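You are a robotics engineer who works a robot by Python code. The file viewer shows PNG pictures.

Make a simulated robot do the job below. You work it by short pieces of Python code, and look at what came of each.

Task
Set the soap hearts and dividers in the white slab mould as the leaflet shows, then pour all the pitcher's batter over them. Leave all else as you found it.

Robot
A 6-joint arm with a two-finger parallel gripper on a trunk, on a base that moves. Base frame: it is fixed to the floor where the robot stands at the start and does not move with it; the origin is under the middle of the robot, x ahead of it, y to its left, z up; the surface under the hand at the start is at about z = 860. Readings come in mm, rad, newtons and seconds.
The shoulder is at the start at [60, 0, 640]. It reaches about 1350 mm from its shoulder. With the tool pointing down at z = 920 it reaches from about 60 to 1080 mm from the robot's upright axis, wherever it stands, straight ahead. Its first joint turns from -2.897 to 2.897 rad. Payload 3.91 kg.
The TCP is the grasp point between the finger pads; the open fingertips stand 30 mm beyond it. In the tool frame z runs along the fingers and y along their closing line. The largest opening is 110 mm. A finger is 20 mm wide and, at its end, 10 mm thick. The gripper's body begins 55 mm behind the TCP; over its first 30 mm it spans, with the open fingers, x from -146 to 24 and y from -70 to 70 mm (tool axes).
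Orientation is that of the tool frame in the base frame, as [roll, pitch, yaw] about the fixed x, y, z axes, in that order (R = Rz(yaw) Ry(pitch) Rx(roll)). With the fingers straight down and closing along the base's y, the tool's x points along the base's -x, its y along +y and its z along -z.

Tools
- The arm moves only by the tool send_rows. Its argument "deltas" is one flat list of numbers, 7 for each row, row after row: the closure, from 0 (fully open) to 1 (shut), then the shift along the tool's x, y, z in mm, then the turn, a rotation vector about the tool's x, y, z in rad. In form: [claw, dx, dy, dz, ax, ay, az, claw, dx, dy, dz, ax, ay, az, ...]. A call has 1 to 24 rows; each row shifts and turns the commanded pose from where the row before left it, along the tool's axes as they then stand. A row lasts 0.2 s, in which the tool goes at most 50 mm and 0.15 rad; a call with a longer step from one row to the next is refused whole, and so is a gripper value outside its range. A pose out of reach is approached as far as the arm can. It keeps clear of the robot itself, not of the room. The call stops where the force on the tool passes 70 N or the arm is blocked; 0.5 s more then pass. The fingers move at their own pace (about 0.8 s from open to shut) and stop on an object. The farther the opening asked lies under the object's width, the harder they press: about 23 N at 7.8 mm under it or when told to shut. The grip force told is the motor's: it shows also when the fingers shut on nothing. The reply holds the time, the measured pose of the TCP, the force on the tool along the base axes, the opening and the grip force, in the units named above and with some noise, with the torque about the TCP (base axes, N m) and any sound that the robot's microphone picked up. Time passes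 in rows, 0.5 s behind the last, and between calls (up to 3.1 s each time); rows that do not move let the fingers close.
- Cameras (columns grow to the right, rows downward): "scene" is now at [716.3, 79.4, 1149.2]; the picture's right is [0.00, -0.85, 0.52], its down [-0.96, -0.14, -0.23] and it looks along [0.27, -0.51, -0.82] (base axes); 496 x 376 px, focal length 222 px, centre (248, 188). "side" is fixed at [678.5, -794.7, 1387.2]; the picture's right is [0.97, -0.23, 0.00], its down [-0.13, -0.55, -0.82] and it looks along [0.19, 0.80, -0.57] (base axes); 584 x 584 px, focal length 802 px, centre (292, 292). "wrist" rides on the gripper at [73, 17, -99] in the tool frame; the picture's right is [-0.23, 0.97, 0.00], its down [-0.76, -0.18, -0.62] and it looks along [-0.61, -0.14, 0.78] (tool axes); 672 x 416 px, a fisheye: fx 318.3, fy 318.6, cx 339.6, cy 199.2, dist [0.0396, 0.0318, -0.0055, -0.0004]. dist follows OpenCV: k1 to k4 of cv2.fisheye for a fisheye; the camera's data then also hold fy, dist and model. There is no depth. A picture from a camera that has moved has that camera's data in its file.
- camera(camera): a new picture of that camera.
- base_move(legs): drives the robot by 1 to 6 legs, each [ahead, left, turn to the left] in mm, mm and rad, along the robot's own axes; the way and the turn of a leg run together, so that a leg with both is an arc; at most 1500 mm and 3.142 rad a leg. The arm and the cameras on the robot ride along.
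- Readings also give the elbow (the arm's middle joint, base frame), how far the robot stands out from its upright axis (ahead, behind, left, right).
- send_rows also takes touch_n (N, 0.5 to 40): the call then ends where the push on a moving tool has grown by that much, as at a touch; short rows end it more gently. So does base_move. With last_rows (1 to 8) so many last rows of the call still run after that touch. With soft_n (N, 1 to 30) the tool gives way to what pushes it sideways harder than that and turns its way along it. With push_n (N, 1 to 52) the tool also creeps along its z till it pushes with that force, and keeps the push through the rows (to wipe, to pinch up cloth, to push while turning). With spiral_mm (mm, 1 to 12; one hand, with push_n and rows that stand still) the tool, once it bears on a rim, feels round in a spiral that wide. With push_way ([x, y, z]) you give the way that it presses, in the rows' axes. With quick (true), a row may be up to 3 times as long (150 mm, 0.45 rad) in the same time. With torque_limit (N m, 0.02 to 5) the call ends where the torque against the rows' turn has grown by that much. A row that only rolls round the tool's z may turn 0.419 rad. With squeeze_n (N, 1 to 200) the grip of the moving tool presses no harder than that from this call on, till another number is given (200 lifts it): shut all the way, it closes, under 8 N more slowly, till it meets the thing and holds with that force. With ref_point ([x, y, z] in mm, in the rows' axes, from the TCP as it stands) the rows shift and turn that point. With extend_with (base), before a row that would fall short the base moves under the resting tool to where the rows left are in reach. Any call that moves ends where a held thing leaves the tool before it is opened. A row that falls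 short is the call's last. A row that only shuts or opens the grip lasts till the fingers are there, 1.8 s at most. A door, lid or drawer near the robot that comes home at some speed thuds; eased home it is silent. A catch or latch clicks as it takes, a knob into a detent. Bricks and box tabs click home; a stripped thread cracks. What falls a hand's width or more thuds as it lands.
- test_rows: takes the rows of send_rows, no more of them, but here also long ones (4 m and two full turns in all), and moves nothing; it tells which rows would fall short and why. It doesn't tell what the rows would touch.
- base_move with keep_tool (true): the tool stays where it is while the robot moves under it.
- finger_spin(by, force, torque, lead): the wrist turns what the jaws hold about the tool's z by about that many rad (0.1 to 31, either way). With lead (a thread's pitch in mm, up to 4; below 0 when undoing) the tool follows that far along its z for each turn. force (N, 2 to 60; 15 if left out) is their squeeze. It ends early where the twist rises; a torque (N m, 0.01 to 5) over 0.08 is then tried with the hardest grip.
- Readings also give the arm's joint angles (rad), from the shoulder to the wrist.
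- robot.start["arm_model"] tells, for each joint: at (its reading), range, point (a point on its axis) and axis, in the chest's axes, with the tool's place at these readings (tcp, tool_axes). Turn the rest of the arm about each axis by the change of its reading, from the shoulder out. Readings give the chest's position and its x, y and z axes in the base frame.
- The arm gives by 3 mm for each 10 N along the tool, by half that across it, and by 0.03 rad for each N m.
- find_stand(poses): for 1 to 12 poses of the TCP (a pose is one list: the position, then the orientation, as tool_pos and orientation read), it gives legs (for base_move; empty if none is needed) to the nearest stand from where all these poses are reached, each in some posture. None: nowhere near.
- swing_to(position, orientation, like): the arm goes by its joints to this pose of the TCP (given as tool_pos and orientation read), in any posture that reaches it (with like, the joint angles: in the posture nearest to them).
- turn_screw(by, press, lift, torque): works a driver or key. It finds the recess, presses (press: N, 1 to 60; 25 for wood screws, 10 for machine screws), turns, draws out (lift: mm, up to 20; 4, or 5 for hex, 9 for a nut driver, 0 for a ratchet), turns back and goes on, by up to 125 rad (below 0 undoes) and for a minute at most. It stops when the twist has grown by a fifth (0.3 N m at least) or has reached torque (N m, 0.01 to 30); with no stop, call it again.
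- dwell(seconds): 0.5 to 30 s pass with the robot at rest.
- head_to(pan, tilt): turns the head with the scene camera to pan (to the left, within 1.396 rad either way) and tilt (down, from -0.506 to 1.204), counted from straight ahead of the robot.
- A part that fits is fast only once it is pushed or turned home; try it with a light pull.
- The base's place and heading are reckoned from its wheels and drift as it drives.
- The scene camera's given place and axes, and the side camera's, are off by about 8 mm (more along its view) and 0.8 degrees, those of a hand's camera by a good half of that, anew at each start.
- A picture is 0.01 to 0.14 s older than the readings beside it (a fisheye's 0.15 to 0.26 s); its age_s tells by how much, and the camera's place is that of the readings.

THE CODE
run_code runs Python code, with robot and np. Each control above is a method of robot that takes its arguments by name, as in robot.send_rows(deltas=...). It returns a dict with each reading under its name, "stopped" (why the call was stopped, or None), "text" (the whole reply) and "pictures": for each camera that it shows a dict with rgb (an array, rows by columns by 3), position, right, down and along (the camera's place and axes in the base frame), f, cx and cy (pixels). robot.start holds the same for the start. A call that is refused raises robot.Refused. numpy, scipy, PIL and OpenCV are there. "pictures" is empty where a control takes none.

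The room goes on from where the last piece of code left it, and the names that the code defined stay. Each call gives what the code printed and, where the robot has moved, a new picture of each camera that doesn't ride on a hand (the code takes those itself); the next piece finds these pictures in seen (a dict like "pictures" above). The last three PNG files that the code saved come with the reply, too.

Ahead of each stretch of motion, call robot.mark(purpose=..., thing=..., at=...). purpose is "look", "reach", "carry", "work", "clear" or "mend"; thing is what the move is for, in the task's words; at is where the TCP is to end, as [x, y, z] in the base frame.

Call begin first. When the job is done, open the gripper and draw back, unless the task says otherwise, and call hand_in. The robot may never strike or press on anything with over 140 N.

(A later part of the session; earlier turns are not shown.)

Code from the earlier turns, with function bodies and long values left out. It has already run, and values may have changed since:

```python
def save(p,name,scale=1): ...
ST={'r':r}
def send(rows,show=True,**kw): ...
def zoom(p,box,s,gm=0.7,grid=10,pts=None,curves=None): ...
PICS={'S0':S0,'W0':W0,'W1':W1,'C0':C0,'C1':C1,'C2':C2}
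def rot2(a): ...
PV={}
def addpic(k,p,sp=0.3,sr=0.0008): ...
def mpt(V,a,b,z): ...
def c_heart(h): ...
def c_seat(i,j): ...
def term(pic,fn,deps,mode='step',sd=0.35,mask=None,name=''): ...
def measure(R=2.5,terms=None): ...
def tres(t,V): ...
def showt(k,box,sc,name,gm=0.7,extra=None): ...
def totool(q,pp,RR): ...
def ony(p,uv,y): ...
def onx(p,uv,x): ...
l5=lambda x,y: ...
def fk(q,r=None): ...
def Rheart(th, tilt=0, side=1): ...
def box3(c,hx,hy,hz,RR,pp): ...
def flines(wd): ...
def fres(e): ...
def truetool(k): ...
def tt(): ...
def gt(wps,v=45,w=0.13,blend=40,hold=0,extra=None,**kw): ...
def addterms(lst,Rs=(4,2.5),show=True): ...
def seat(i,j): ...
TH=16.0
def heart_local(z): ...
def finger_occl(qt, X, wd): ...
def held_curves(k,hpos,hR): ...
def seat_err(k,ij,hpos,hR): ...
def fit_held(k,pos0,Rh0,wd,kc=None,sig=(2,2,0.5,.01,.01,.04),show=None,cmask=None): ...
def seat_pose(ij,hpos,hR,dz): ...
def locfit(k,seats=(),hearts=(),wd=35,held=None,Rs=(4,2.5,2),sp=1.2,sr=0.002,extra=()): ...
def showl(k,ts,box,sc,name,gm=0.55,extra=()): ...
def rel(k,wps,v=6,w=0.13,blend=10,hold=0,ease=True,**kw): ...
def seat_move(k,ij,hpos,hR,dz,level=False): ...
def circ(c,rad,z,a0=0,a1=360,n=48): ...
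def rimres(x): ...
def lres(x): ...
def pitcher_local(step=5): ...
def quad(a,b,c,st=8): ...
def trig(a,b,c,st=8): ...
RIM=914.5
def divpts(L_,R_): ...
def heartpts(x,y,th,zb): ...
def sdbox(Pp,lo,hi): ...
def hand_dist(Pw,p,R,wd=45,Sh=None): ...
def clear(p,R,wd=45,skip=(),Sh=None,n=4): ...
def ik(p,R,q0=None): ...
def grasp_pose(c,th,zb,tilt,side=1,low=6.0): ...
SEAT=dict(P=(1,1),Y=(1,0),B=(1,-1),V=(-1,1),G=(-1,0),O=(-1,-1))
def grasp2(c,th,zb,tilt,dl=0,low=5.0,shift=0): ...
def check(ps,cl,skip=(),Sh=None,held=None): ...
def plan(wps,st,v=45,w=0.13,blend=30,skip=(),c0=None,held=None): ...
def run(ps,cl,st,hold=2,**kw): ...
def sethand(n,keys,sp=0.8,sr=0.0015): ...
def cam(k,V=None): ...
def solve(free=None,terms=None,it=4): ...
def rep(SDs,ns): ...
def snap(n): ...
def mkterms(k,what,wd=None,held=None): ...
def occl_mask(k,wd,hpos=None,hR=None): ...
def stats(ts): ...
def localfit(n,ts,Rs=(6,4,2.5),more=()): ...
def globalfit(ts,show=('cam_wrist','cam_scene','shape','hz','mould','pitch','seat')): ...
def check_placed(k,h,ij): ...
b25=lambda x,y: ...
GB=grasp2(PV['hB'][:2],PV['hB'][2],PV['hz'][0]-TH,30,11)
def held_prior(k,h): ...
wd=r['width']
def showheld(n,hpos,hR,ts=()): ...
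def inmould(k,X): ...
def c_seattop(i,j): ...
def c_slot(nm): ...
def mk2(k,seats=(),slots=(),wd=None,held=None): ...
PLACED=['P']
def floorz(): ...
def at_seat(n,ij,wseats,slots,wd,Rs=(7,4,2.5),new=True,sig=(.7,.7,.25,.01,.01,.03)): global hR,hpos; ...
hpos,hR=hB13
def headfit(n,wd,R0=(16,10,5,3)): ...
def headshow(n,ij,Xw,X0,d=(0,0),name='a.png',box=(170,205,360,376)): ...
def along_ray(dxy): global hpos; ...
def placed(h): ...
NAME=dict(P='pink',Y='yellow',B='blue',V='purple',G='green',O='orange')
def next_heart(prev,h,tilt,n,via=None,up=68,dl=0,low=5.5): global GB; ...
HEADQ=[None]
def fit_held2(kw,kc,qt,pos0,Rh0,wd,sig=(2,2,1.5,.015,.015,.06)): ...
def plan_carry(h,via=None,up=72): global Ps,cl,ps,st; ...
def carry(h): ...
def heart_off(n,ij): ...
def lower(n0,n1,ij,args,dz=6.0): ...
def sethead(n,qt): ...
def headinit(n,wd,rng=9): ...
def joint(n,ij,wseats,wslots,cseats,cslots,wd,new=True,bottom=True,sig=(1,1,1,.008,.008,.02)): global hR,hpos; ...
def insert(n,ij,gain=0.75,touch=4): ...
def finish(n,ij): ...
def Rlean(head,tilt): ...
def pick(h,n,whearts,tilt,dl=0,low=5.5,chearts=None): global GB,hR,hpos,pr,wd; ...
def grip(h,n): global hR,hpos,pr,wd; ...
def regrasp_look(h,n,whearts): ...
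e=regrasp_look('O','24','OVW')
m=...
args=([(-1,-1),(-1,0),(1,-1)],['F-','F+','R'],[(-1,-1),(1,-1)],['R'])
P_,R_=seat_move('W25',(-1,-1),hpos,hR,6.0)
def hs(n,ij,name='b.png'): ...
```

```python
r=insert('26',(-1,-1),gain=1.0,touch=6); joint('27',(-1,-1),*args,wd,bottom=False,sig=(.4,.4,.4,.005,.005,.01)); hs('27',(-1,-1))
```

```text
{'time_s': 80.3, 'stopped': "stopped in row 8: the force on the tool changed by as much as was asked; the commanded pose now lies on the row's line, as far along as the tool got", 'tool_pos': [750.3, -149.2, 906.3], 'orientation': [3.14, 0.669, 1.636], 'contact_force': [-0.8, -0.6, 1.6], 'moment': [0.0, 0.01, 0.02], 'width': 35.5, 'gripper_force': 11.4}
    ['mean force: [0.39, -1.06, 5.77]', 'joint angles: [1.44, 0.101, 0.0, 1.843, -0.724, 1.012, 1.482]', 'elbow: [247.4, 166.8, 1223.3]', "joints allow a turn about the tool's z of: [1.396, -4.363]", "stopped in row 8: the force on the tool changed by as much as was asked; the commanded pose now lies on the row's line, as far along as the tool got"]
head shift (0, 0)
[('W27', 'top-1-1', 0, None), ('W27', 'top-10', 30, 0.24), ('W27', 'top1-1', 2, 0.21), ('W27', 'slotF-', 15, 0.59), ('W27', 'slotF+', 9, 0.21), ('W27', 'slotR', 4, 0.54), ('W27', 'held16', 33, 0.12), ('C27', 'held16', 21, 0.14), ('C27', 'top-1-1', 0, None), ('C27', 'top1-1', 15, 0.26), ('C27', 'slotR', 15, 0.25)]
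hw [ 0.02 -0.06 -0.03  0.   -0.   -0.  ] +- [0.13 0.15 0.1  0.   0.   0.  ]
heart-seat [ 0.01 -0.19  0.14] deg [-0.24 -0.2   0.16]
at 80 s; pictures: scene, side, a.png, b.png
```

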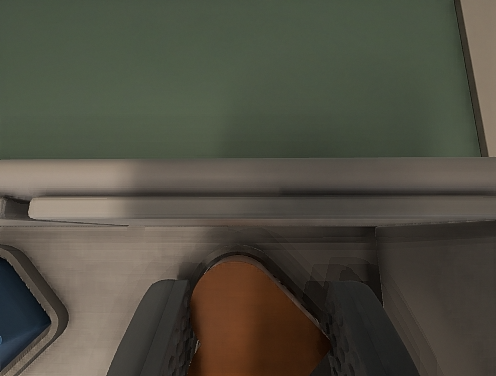

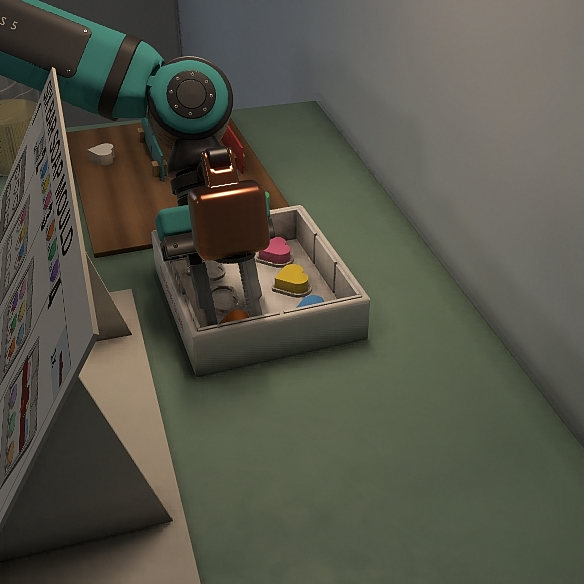

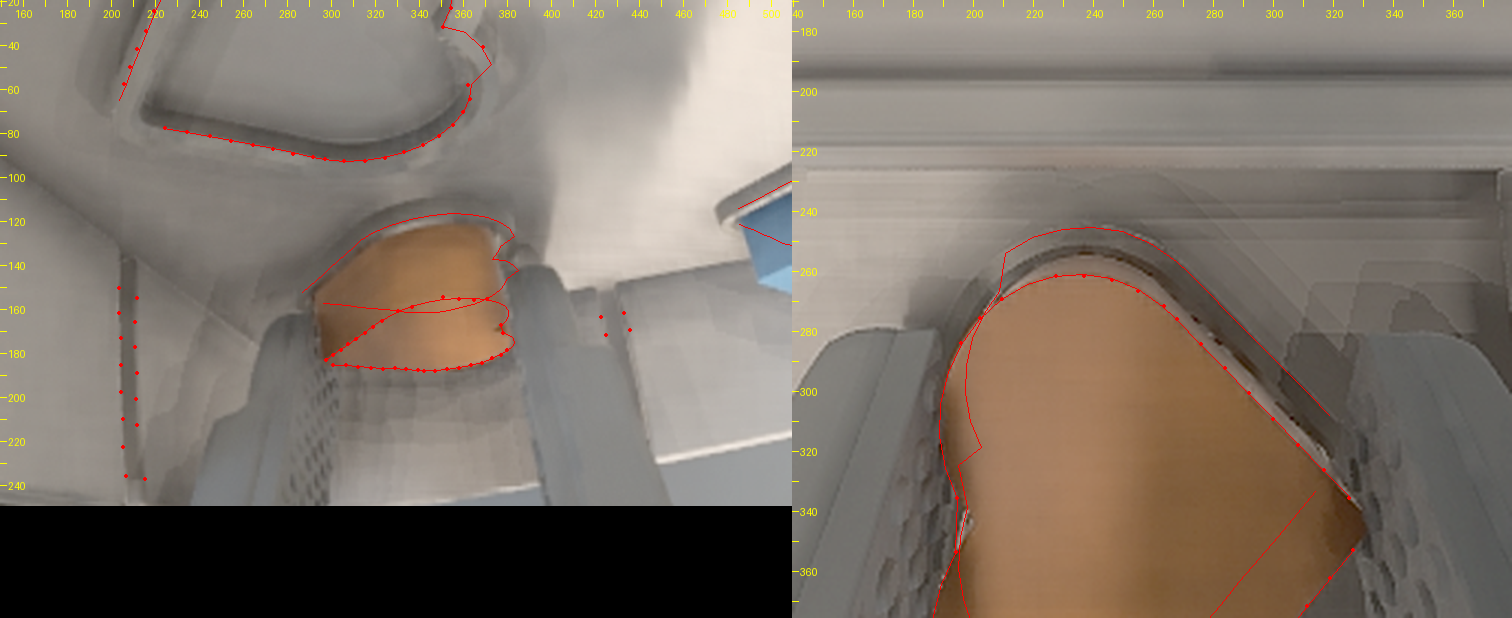

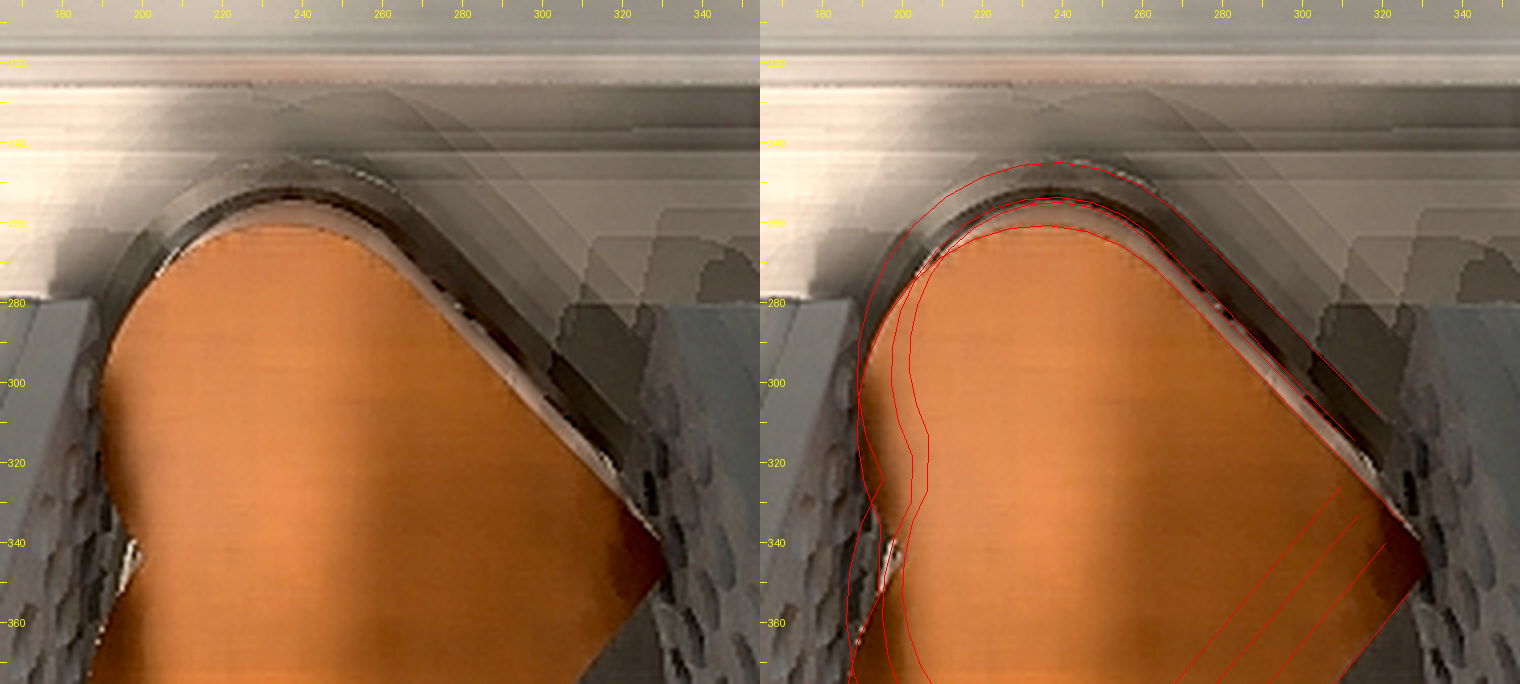

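```python
def next_heart(prev,h,tilt,n,via=None,up=68,dl=0,low=5.5,op=0.615):
    global GB
    placed(prev); st=tt(); a,b=st
    GB=grasp2(PV['h'+h][:2],PV['h'+h][2],PV['hz'][0]-TH,tilt,dl,low)
    wps=[(a+[0,0,up],b,op)]+(via(GB) if via else [])+[(GB[0]+[0,0,80],GB[1],0.55),(GB[0]+[0,0,26],GB[1],0.55)]
    ps,cl,m=plan(wps,st,blend=22,skip=['h'+prev,'h'+h],c0=op)
    if m<3: PLACED.pop(); return None
    robot.mark(purpose='clear',thing=NAME[prev]+' soap heart',at=list(a+[0,0,up]))
    send([[op,0,0,0,0,0,0]],show=False)
    robot.mark(purpose='reach',thing=NAME[h]+' soap heart',at=list(GB[0]))
    r=run(ps,cl,st); snap(n); save(PICS['W'+n],'b.png',1.5); return r
r=next_heart('O','G',25,'28',low=6.0)
if r:
    ok=pick('G','28','GV',25,low=6.0)
    if ok: m=plan_carry('G',via=lambda P,R:[(np.array([790,0,985.]),Rlean(-55,25),1)],up=70)
```

```text
rows 17 clear [(9, 0, 'mould', 'finger'), (16, 0, 'leaflet', 'forearm'), (33, 0, 'mould', 'wcam'), (38, 0, 'hB', 'finger'), (41, 0, 'mould', 'body'), (48, 16, 'hV', 'finger')]
   q min [ 1.29 -0.03  0.    1.76 -0.71  0.85 -0.52] max [1.43 0.09 0.   1.83 0.22 1.1  1.46] step [0.02 0.02 0.   0.05 0.09 0.05 0.16]
{'time_s': 85.0, 'stopped': None, 'tool_pos': [823.8, 92.4, 932.3], 'orientation': [3.138, 0.441, -2.936], 'contact_force': [-0.5, 0.0, 0.0], 'moment': [0.01, 0.02, -0.05], 'width': 49.8, 'gripper_force': 0.1}
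    ['mean force: [-0.07, 0.09, -0.54]', 'joint angles: [1.295, 0.03, 0.0, 1.829, 0.23, 0.888, -0.531]', 'elbow: [207.3, 188.4, 1231.6]', "joints allow a turn about the tool's z of: [3.491, -2.443]"]
   true [820.    91.31 933.99] err [-2.87 -2.54  2.43] [ 0.18 -0.4  -0.09]
[('W28', 'hG', 44, 0.07), ('W28', 'hV', 21, 0.05), ('C28', 'hG', 44, 0.07)]
hand_28 [-0.16  0.22  0.44  0.05  0.03 -0.03] +- [0.23 0.31 0.27 0.09 0.1  0.08]
head [-59.6    3.66  -7.58]
{'time_s': 86.6, 'stopped': None, 'tool_pos': [824.2, 93.8, 902.2], 'orientation': [3.14, 0.429, -2.927], 'contact_force': [-0.6, 0.3, -0.5], 'moment': [0.0, -0.02, -0.01], 'width': 49.8, 'gripper_force': 0.1}
    ['mean force: [-0.06, -0.11, -0.12]', 'joint angles: [1.29, 0.047, 0.0, 1.864, 0.237, 0.846, -0.548]', 'elbow: [221.0, 185.1, 1228.5]', "joints allow a turn about the tool's z of: [3.491, -2.443]"]
[('W28g', 'hG', 43, 0.08), ('W28g', 'hV', 44, 0.06)]
hand_28g [ 0.5   0.32 -0.32 -0.01 -0.02  0.03] +- [0.16 0.19 0.19 0.07 0.07 0.06]
[('C28g', 'hG', 28, 0.08)]
err [-0.64 -0.42 -1.11] [0.05 0.15 0.36]
{'time_s': 87.7, 'stopped': None, 'tool_pos': [824.6, 94.1, 902.6], 'orientation': [3.14, 0.436, -2.928], 'contact_force': [0.4, 0.0, -0.5], 'moment': [-0.02, 0.02, -0.01], 'width': 35.5, 'gripper_force': 11.0}
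    ['mean force: [0.02, -0.13, -0.11]', 'joint angles: [1.29, 0.045, 0.0, 1.866, 0.239, 0.841, -0.552]', 'elbow: [221.0, 185.1, 1228.5]', "joints allow a turn about the tool's z of: [3.491, -2.443]"]
held: n [34, 18, 24, 15] med 0.38 shift [0.68 0.21 0.85] turn [0.11 0.46 1.26]
rows 18 clear [(8, 17, 'mould', 'finger'), (32, 17, 'leaflet', 'forearm'), (35, 17, 'hO', 'finger'), (39, 17, 'hY', 'finger'), (43, 17, 'mould', 'body'), (52, 0, 'hV', 'finger')]
   q min [ 1.29 -0.01  0.    1.72 -0.45  0.88 -0.53] max [1.4  0.07 0.   1.84 0.23 1.23 1.35] step [0.03 0.01 0.   0.06 0.07 0.07 0.15]
[(3, 'mould', 'finger'), (29, 'mould', 'body'), (31, 'leaflet', 'forearm'), (34, 'hY', 'finger')]
at 88 s; pictures: scene, side, b.png, a.png
```

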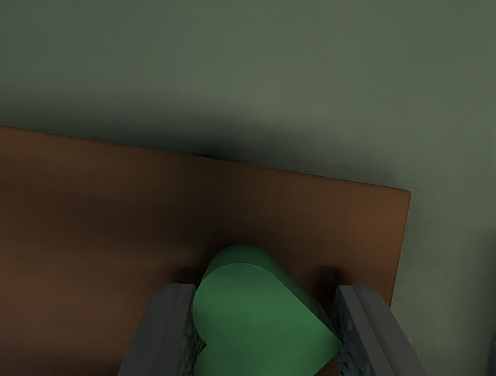

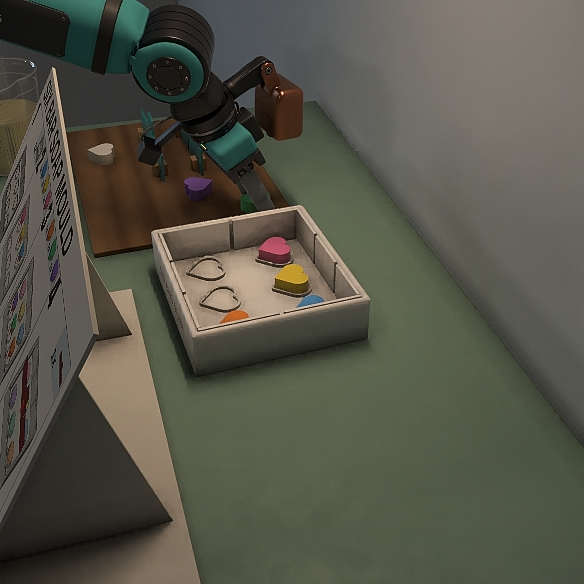

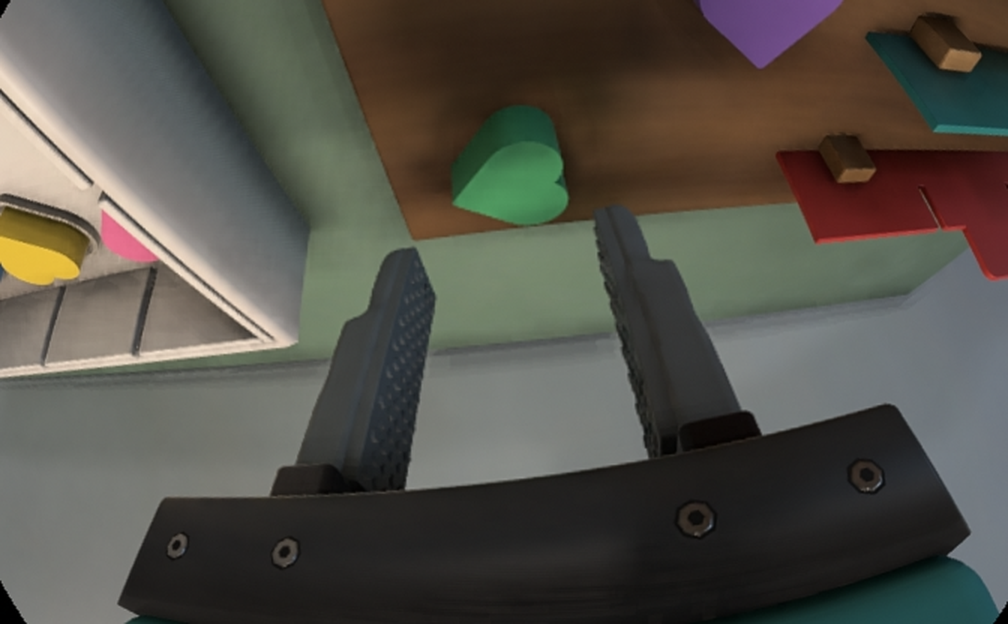

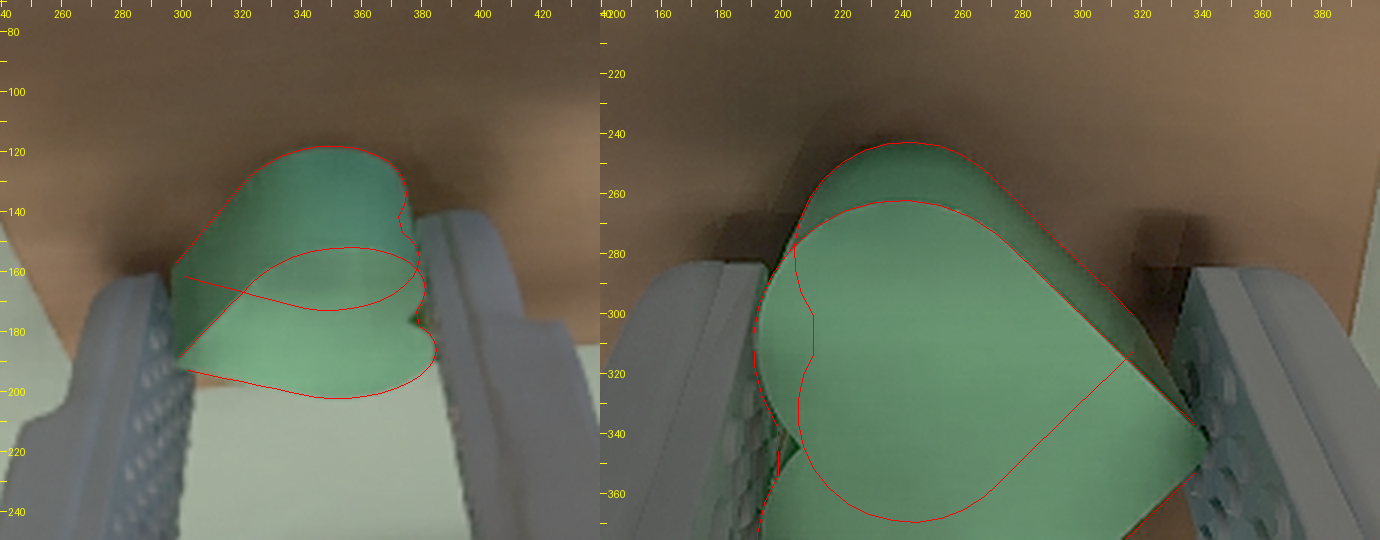

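```python
r=carry('G')
args=([(-1,0),(-1,1),(1,0)],['F-','F+','R'],[(-1,0),(-1,-1),(1,0)],['F-'])
joint('29',(-1,0),*args,wd)
def lower(n0,n1,ij,args,dz=6.0):
    P_,R_=seat_move('W'+n0,ij,hpos,hR,dz); rel('W'+n0,[(P_+[0,0,3],R_,1),(P_,R_,1)],v=5,blend=3,hold=2); joint(n1,ij,*args,wd,sig=(.4,.4,.4,.005,.005,.01)); return heart_off(n1,ij)
o=heart_off('29',(-1,0))
if np.hypot(*o[:2])<7 and o[2]>8:
    o=lower('29','30',(-1,0),args); hs('30',(-1,0))
```

```text
{'time_s': 91.8, 'stopped': None, 'tool_pos': [749.1, -85.0, 918.0], 'orientation': [-3.122, 0.434, 1.638], 'contact_force': [-0.3, 0.2, -0.3], 'moment': [0.01, 0.0, -0.01], 'width': 35.5, 'gripper_force': 10.7}
    ['mean force: [0.32, -0.18, -0.65]', 'joint angles: [1.403, 0.082, 0.0, 1.794, -0.449, 1.147, 1.347]', 'elbow: [234.0, 171.5, 1225.5]', "joints allow a turn about the tool's z of: [1.571, -4.363]"]
   true [749.55 -83.34 919.82] err [ 3.2   2.41 -1.08] [-0.28  0.61 -0.23]
head shift (-7, -3)
[('W29', 'top-10', 18, 0.23), ('W29', 'top-11', 19, 0.1), ('W29', 'top10', 2, 0.15), ('W29', 'slotF-', 0, None), ('W29', 'slotF+', 16, 0.19), ('W29', 'slotR', 0, None), ('W29', 'held16', 32, 0.16), ('W29', 'held0', 18, 0.24), ('C29', 'held16', 24, 0.44), ('C29', 'held0', 15, 0.15), ('C29', 'top-10', 0, None), ('C29', 'top-1-1', 0, None), ('C29', 'top10', 5, 0.64), ('C29', 'slotF-', 13, 0.6)]
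hw [-0.    0.12  0.14 -0.   -0.   -0.01] +- [0.09 0.09 0.11 0.   0.   0.  ]
heart-seat [ 3.15  2.64 14.  ] deg [-0.15  0.86 -0.62]
{'time_s': 92.9, 'stopped': None, 'tool_pos': [747.4, -86.4, 911.8], 'orientation': [-3.131, 0.436, 1.646], 'contact_force': [0.1, -0.4, -0.9], 'moment': [-0.02, 0.0, 0.02], 'width': 35.5, 'gripper_force': 11.0}
    ['mean force: [0.32, -0.11, -0.45]', 'joint angles: [1.408, 0.079, 0.0, 1.813, -0.449, 1.121, 1.342]', 'elbow: [235.6, 173.6, 1226.0]', "joints allow a turn about the tool's z of: [1.571, -4.363]"]
head shift (0, 0)
[('W30', 'top-10', 2, 1.18), ('W30', 'top-11', 20, 0.1), ('W30', 'top10', 2, 0.26), ('W30', 'slotF-', 0, None), ('W30', 'slotF+', 16, 0.34), ('W30', 'slotR', 0, None), ('W30', 'held16', 28, 0.2), ('W30', 'held0', 16, 0.09), ('C30', 'held16', 23, 0.28), ('C30', 'held0', 12, 0.12), ('C30', 'top-10', 4, 0.49), ('C30', 'top-1-1', 0, None), ('C30', 'top10', 9, 0.27), ('C30', 'slotF-', 11, 0.64)]
hw [ 0.05  0.08  0.41  0.   -0.   -0.  ] +- [0.09 0.07 0.11 0.   0.   0.  ]
heart-seat [-0.52  0.92  6.03] deg [-0.14  0.45 -0.37]
at 93 s; pictures: scene, side, a.png, b.png
```

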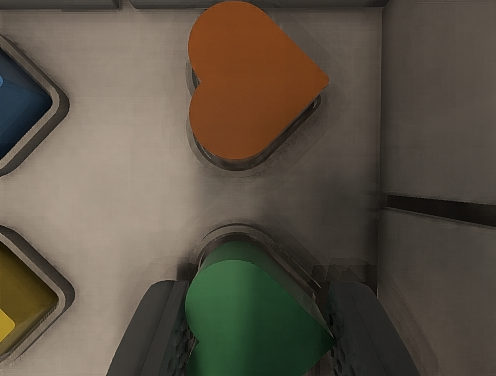

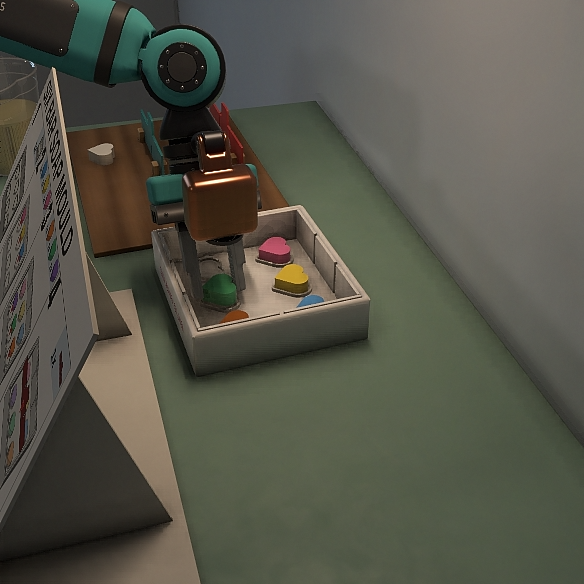

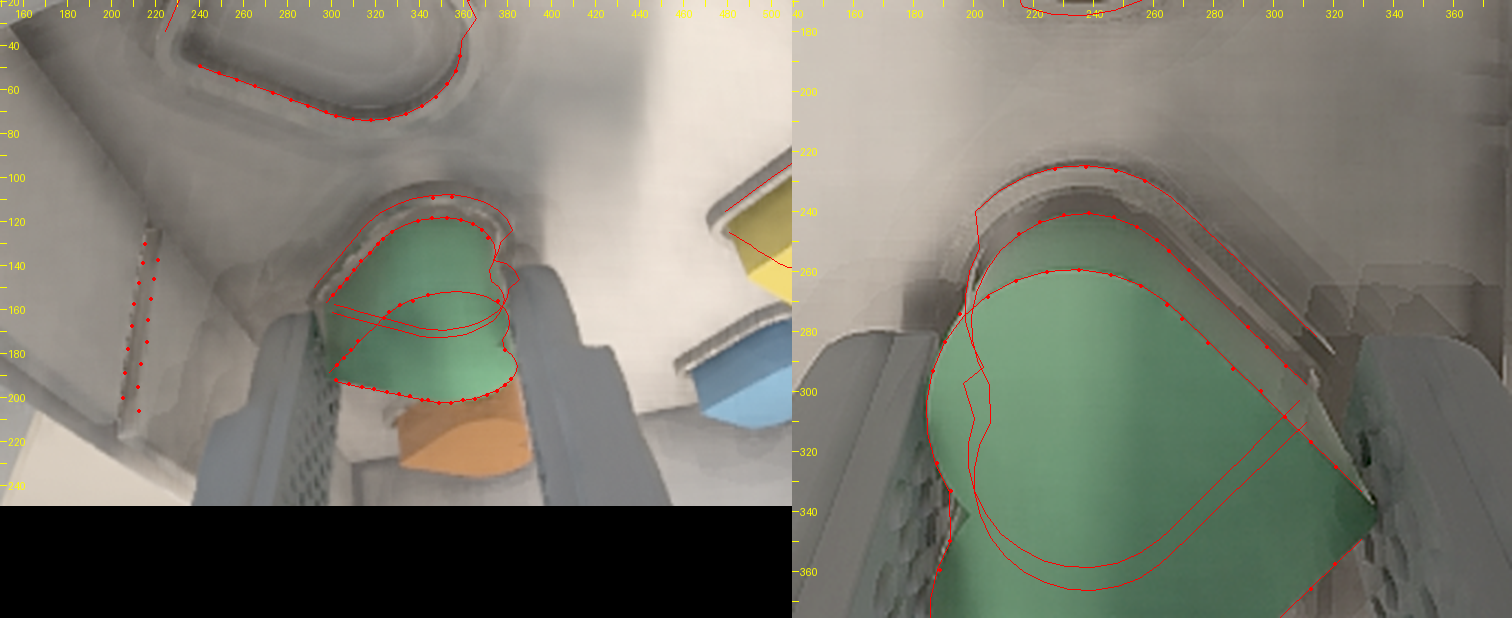

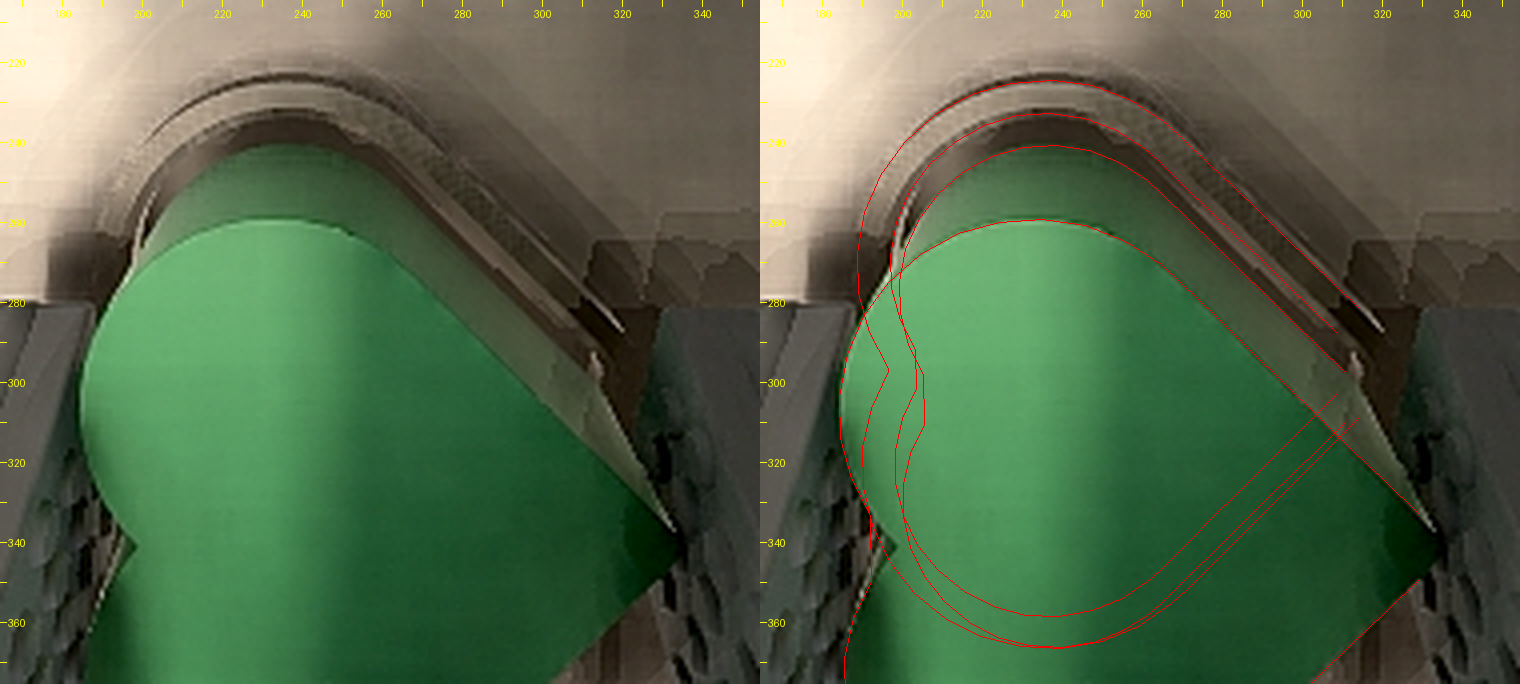

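```python
r=insert('30',(-1,0),gain=0.9,touch=6); joint('31',(-1,0),*args,wd,bottom=False,sig=(.4,.4,.4,.005,.005,.01))
```

```text
{'time_s': 94.8, 'stopped': "stopped in row 7: the force on the tool changed by as much as was asked; the commanded pose now lies on the row's line, as far along as the tool got", 'tool_pos': [746.0, -87.9, 906.7], 'orientation': [-3.135, 0.438, 1.652], 'contact_force': [-0.6, -0.1, 0.4], 'moment': [-0.01, 0.0, -0.01], 'width': 35.5, 'gripper_force': 10.3}
    ['joint angles: [1.408, 0.077, 0.0, 1.822, -0.452, 1.105, 1.342]', 'elbow: [235.6, 173.6, 1226.0]', "joints allow a turn about the tool's z of: [1.571, -4.363]", "stopped in row 7: the force on the tool changed by as much as was asked; the commanded pose now lies on the row's line, as far along as the tool got"]
head shift (0, -1)
[('W31', 'top-10', 0, None), ('W31', 'top-11', 21, 0.16), ('W31', 'top10', 2, 0.46), ('W31', 'slotF-', 0, None), ('W31', 'slotF+', 14, 0.3), ('W31', 'slotR', 0, None), ('W31', 'held16', 28, 0.24), ('C31', 'held16', 25, 0.24), ('C31', 'top-10', 5, 0.41), ('C31', 'top-1-1', 0, None), ('C31', 'top10', 8, 0.12), ('C31', 'slotF-', 9, 0.45)]
hw [ 0.03 -0.17 -0.13  0.   -0.    0.  ] +- [0.12 0.11 0.12 0.   0.   0.  ]
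heart-seat [-0.04  0.34  1.65] deg [-0.36  0.23  0.12]
at 95 s; pictures: scene, side, a.png
```

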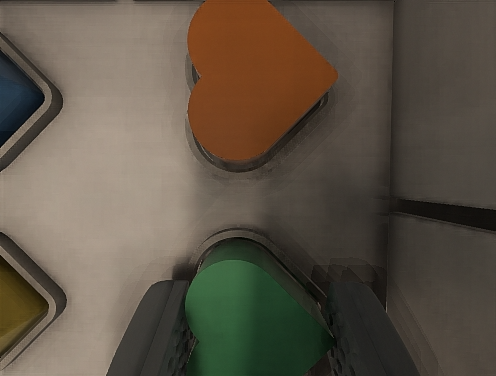

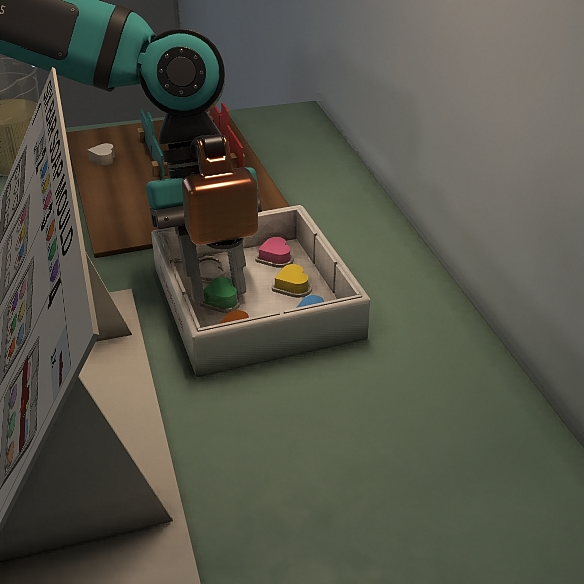

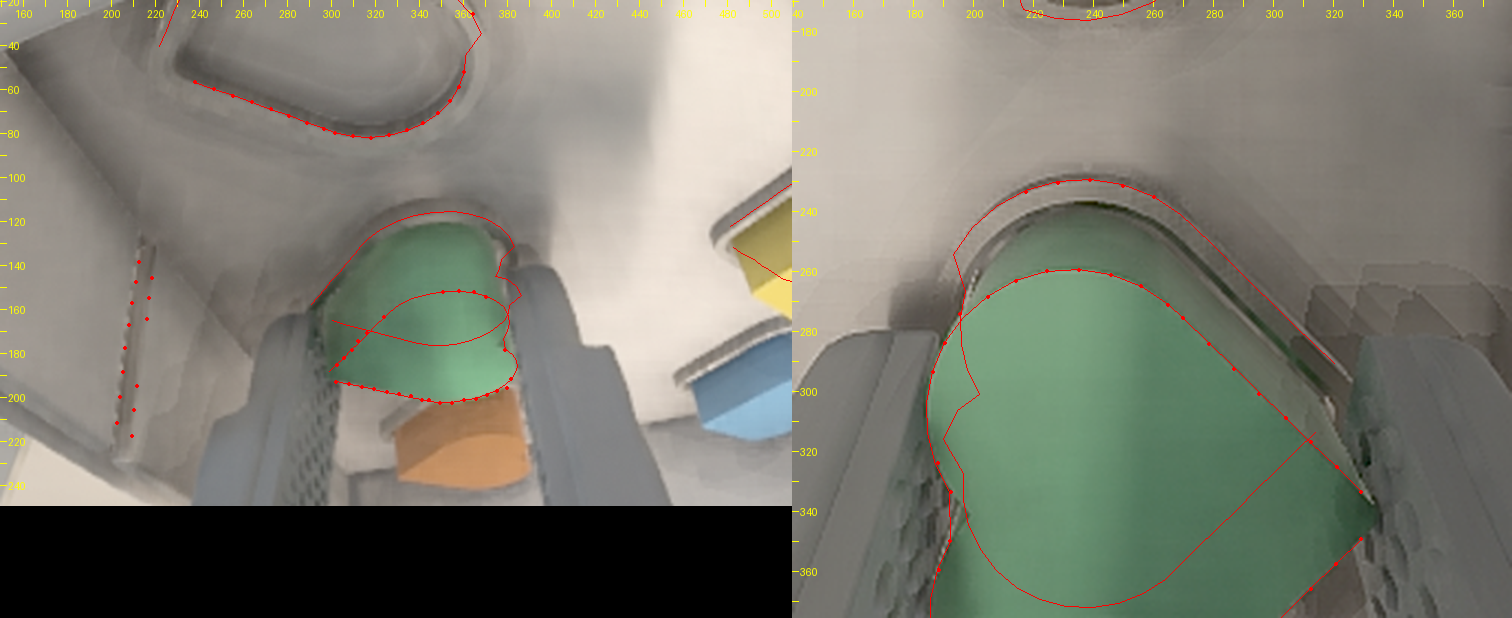

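```python
r=next_heart('G','V',10,'32',via=lambda G:[(np.array([775,40,990.]),Rlean(5,15),0.57)],low=7.0)
check_placed('S32','G',(-1,0)); check_placed('S32','Y',(1,0))
zoom(PICS['S32'],(140,190,380,380),5).save('c.png')
```

```text
rows 29 clear [(8, 0, 'mould', 'finger'), (34, 0, 'leaflet', 'forearm'), (35, 28, 't2', 'finger'), (39, 0, 'hY', 'finger'), (41, 0, 'hO', 'finger'), (41, 28, 't1', 'finger')]
   q min [ 1.2  -0.01  0.    1.67 -0.45  1.08 -1.93] max [1.4  0.07 0.   1.79 0.2  1.46 1.33] step [0.02 0.01 0.   0.06 0.05 0.06 0.14]
{'time_s': 102.3, 'stopped': None, 'tool_pos': [770.1, 155.0, 931.4], 'orientation': [3.142, 0.176, -1.374], 'contact_force': [0.3, 0.3, 0.2], 'moment': [0.01, 0.04, 0.0], 'width': 49.1, 'gripper_force': 0.1}
    ['mean force: [0.31, 0.39, -1.02]', 'joint angles: [1.211, 0.075, 0.0, 1.749, 0.171, 1.375, -1.937]', 'elbow: [237.3, 190.8, 1228.3]', "joints allow a turn about the tool's z of: [4.887, -1.047]"]
   true [768.48 151.3  933.85] err [-0.54 -3.92  1.43] [ 0.28 -0.12 -0.02]
G top over expected -0.78 res 0.5249999999999999
Y top over expected -0.49 res 0.33949999999999997
at 102 s; pictures: scene, side, b.png, c.png
```

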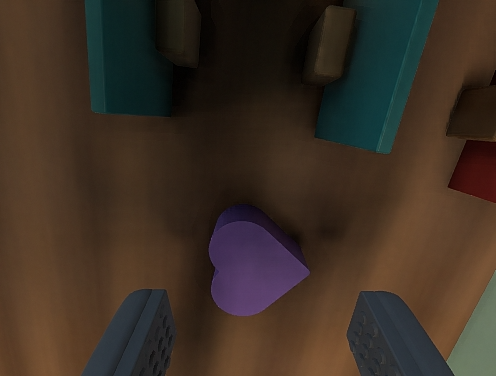

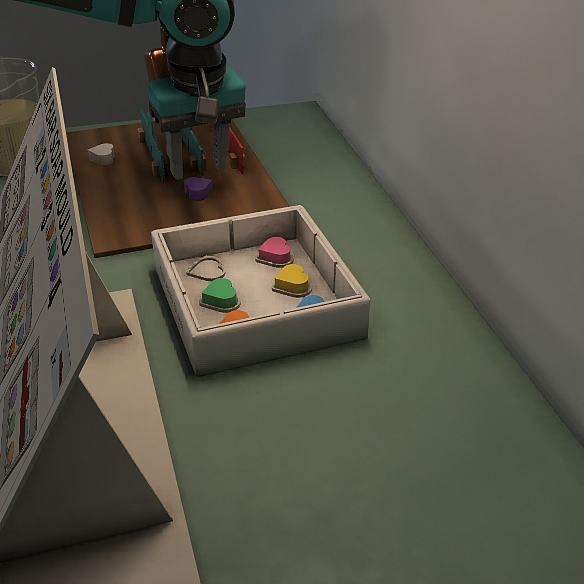

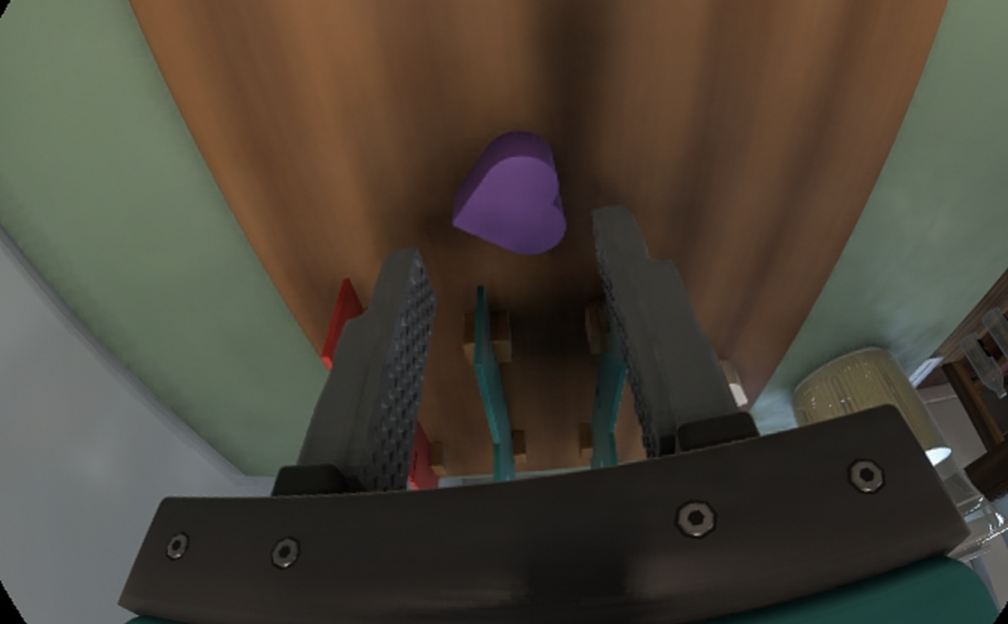

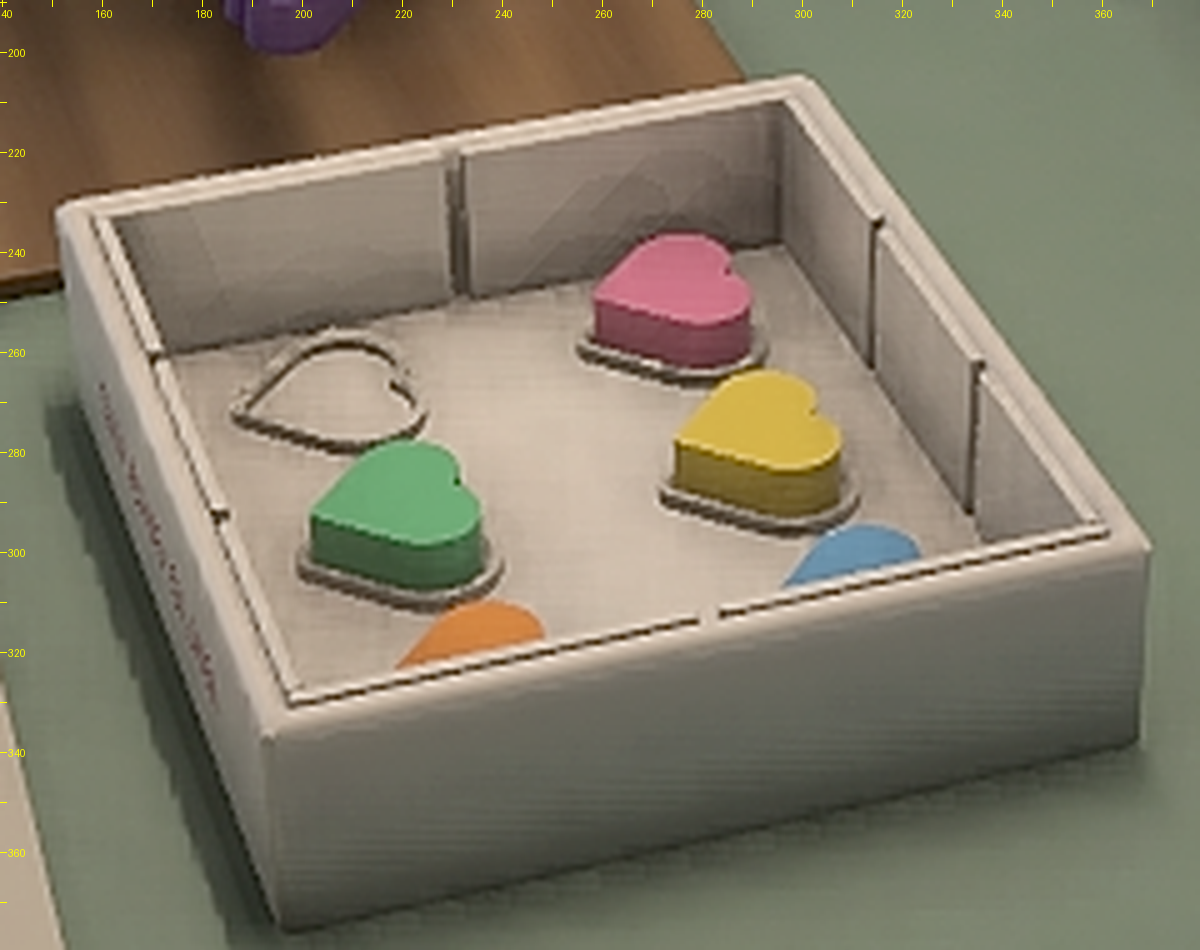

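```python
ok=pick('V','32','V',10,low=7.0)
if ok:
    m=plan_carry('V',via=lambda P,R:[(np.array([770,90,985.]),Rlean(10,10),1)],up=68)
```

```text
[('W32', 'hV', 44, 0.17), ('C32', 'hV', 44, 0.09)]
hand_32 [0.31 0.42 1.48 0.06 0.01 0.  ] +- [0.33 0.37 0.48 0.11 0.11 0.11]
head [-61.01   2.7   -5.94]
{'time_s': 103.9, 'stopped': None, 'tool_pos': [768.3, 156.6, 902.5], 'orientation': [3.142, 0.176, -1.374], 'contact_force': [-1.0, 0.1, 0.3], 'moment': [0.0, -0.01, -0.01], 'width': 49.1, 'gripper_force': 0.0}
    ['mean force: [0.0, -0.18, -0.48]', 'joint angles: [1.21, 0.082, 0.0, 1.794, 0.175, 1.323, -1.944]', 'elbow: [242.4, 191.0, 1226.4]', "joints allow a turn about the tool's z of: [4.887, -1.047]"]
[('W32g', 'hV', 44, 0.1)]
hand_32g [ 0.04 -0.54 -0.51 -0.02  0.    0.  ] +- [0.24 0.29 0.34 0.08 0.08 0.08]
[('C32g', 'hV', 26, 0.07)]
err [-1.35 -1.64 -1.56] [ 0.22 -0.07 -0.1 ]
{'time_s': 105.1, 'stopped': None, 'tool_pos': [768.3, 157.1, 902.7], 'orientation': [3.141, 0.17, -1.375], 'contact_force': [-0.5, -0.8, 2.1], 'moment': [0.01, -0.01, 0.02], 'width': 35.1, 'gripper_force': 11.3}
    ['mean force: [-0.13, -0.18, 0.38]', 'joint angles: [1.208, 0.082, 0.0, 1.792, 0.169, 1.325, -1.939]', 'elbow: [242.4, 191.0, 1226.4]', "joints allow a turn about the tool's z of: [4.887, -1.047]"]
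held: n [34, 18, 20, 16] med 0.27 shift [-0.95 -0.21 -0.08] turn [ 0.1  -0.01 -0.14]
rows 29 clear [(10, 28, 'mould', 'finger'), (35, 28, 'hG', 'finger'), (37, 0, 't2', 'finger'), (40, 28, 'hP', 'finger'), (40, 28, 'leaflet', 'forearm'), (43, 0, 't1', 'finger')]
   q min [ 1.21 -0.    0.    1.69 -0.17  1.23 -1.93] max [1.4  0.07 0.   1.79 0.18 1.44 1.23] step [0.01 0.01 0.   0.06 0.02 0.07 0.13]
[(3, 'mould', 'finger'), (35, 'hP', 'finger'), (36, 'hG', 'finger'), (37, 'leaflet', 'forearm')]
at 105 s; pictures: scene, side, a.png
```

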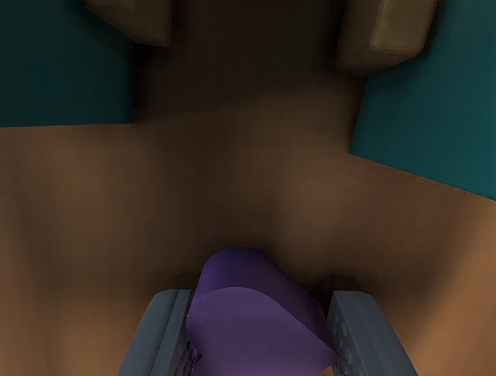

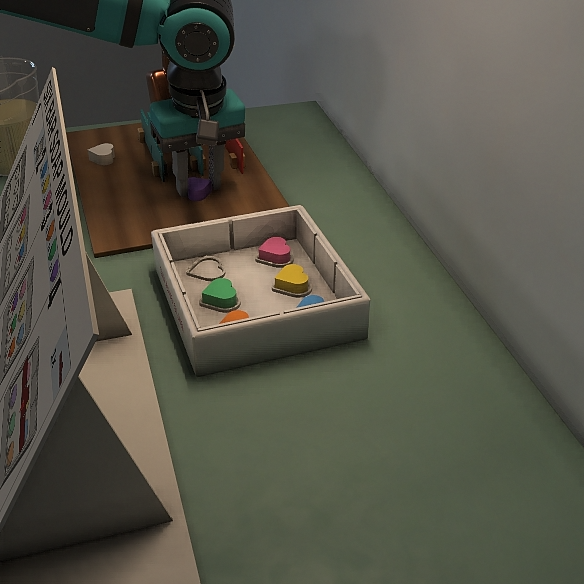

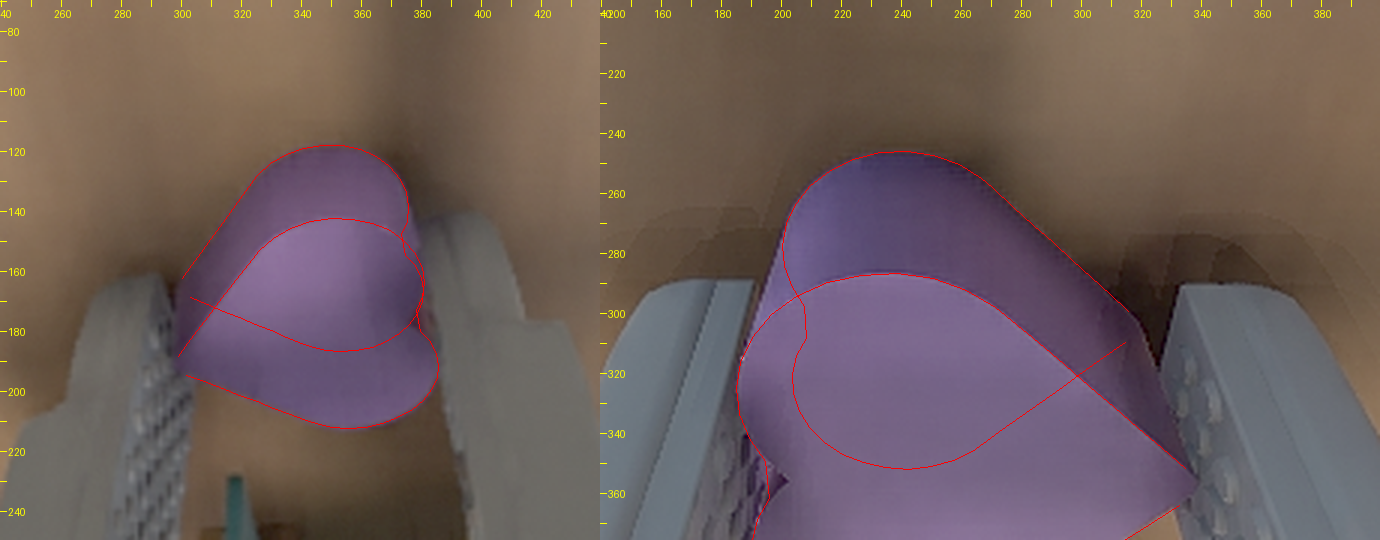

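```python
st=tt(); a,b=st; Ps,Rs_=seat_pose(SEAT['V'],hpos,hR,14); Ps=Ps+[-0.5,-4,1]
ps,cl,m=plan([(a+[0,0,68],b,1),(np.array([770,90,985.]),Rlean(10,10),1),(Ps+[0,0,62],Rs_,1),(Ps,Rs_,1)],st,blend=20,skip=['hV'],held=wd)
r=carry('V')
_om=occl_mask
def rimmask(k,X):
    o=cam(k)['position']; m=PV['mould']; t=(RIM-X[:,2])/(o[2]-X[:,2]); Y=(X+(o-X)*t[:,None])[:,:2]; Y=(Y-m[:2])@rot2(m[2]); return ((np.abs(Y[:,0])<80.5)&(np.abs(Y[:,1])<91.5))|(X[:,2]>RIM)
def occl_mask(k,wd,hpos=None,hR=None):
    f0=_om(k,wd,hpos,hR); return lambda m,X:f0(m,X)&rimmask(k,X)
args=([(-1,1),(-1,0),(1,0),(1,-1)],['F-','F+','R','B-'],[(-1,1),(1,1),(1,0)],['F+'])
joint('33',(-1,1),*args,wd); save(PICS['W33'],'b.png',2)
```

```text
rows 29 clear [(10, 28, 'mould', 'finger'), (32, 28, 'hG', 'finger'), (37, 0, 't2', 'finger'), (37, 28, 'leaflet', 'forearm'), (40, 28, 'hP', 'finger'), (43, 0, 't1', 'finger')]
   q min [ 1.21 -0.    0.    1.69 -0.17  1.23 -1.93] max [1.4  0.07 0.   1.78 0.18 1.44 1.22] step [0.01 0.01 0.   0.06 0.02 0.07 0.13]
{'time_s': 112.0, 'stopped': None, 'tool_pos': [745.0, -28.9, 918.9], 'orientation': [-3.14, 0.178, 1.656], 'contact_force': [-0.5, -0.2, -0.8], 'moment': [0.01, 0.03, 0.0], 'width': 35.1, 'gripper_force': 10.9}
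    ['mean force: [0.13, -0.27, -0.88]', 'joint angles: [1.396, 0.065, 0.0, 1.784, -0.175, 1.225, 1.222]', 'elbow: [226.7, 174.2, 1227.8]', "joints allow a turn about the tool's z of: [1.745, -4.189]"]
   true [744.75 -28.16 922.11] err [ 3.55  4.45 -1.13] [-0.3   0.14  0.3 ]
head shift (-5, -9)
[('W33', 'top-11', 0, None), ('W33', 'top-10', 0, None), ('W33', 'top10', 1, 0.03), ('W33', 'top1-1', 0, None), ('W33', 'slotF-', 16, 0.14), ('W33', 'slotF+', 0, None), ('W33', 'slotR', 0, None), ('W33', 'slotB-', 16, 0.09), ('W33', 'held16', 27, 0.11), ('W33', 'held0', 1, 0.06), ('C33', 'held16', 21, 0.2), ('C33', 'held0', 17, 0.23), ('C33', 'top-11', 17, 0.46), ('C33', 'top11', 0, None), ('C33', 'top10', 11, 0.04), ('C33', 'slotF+', 11, 0.45)]
hw [ 0.12 -0.03 -0.12 -0.    0.   -0.  ] +- [0.12 0.1  0.19 0.   0.   0.  ]
heart-seat [ 2.75  1.12 13.34] deg [-0.11  0.12  0.24]
at 112 s; pictures: scene, side, a.png, b.png
```

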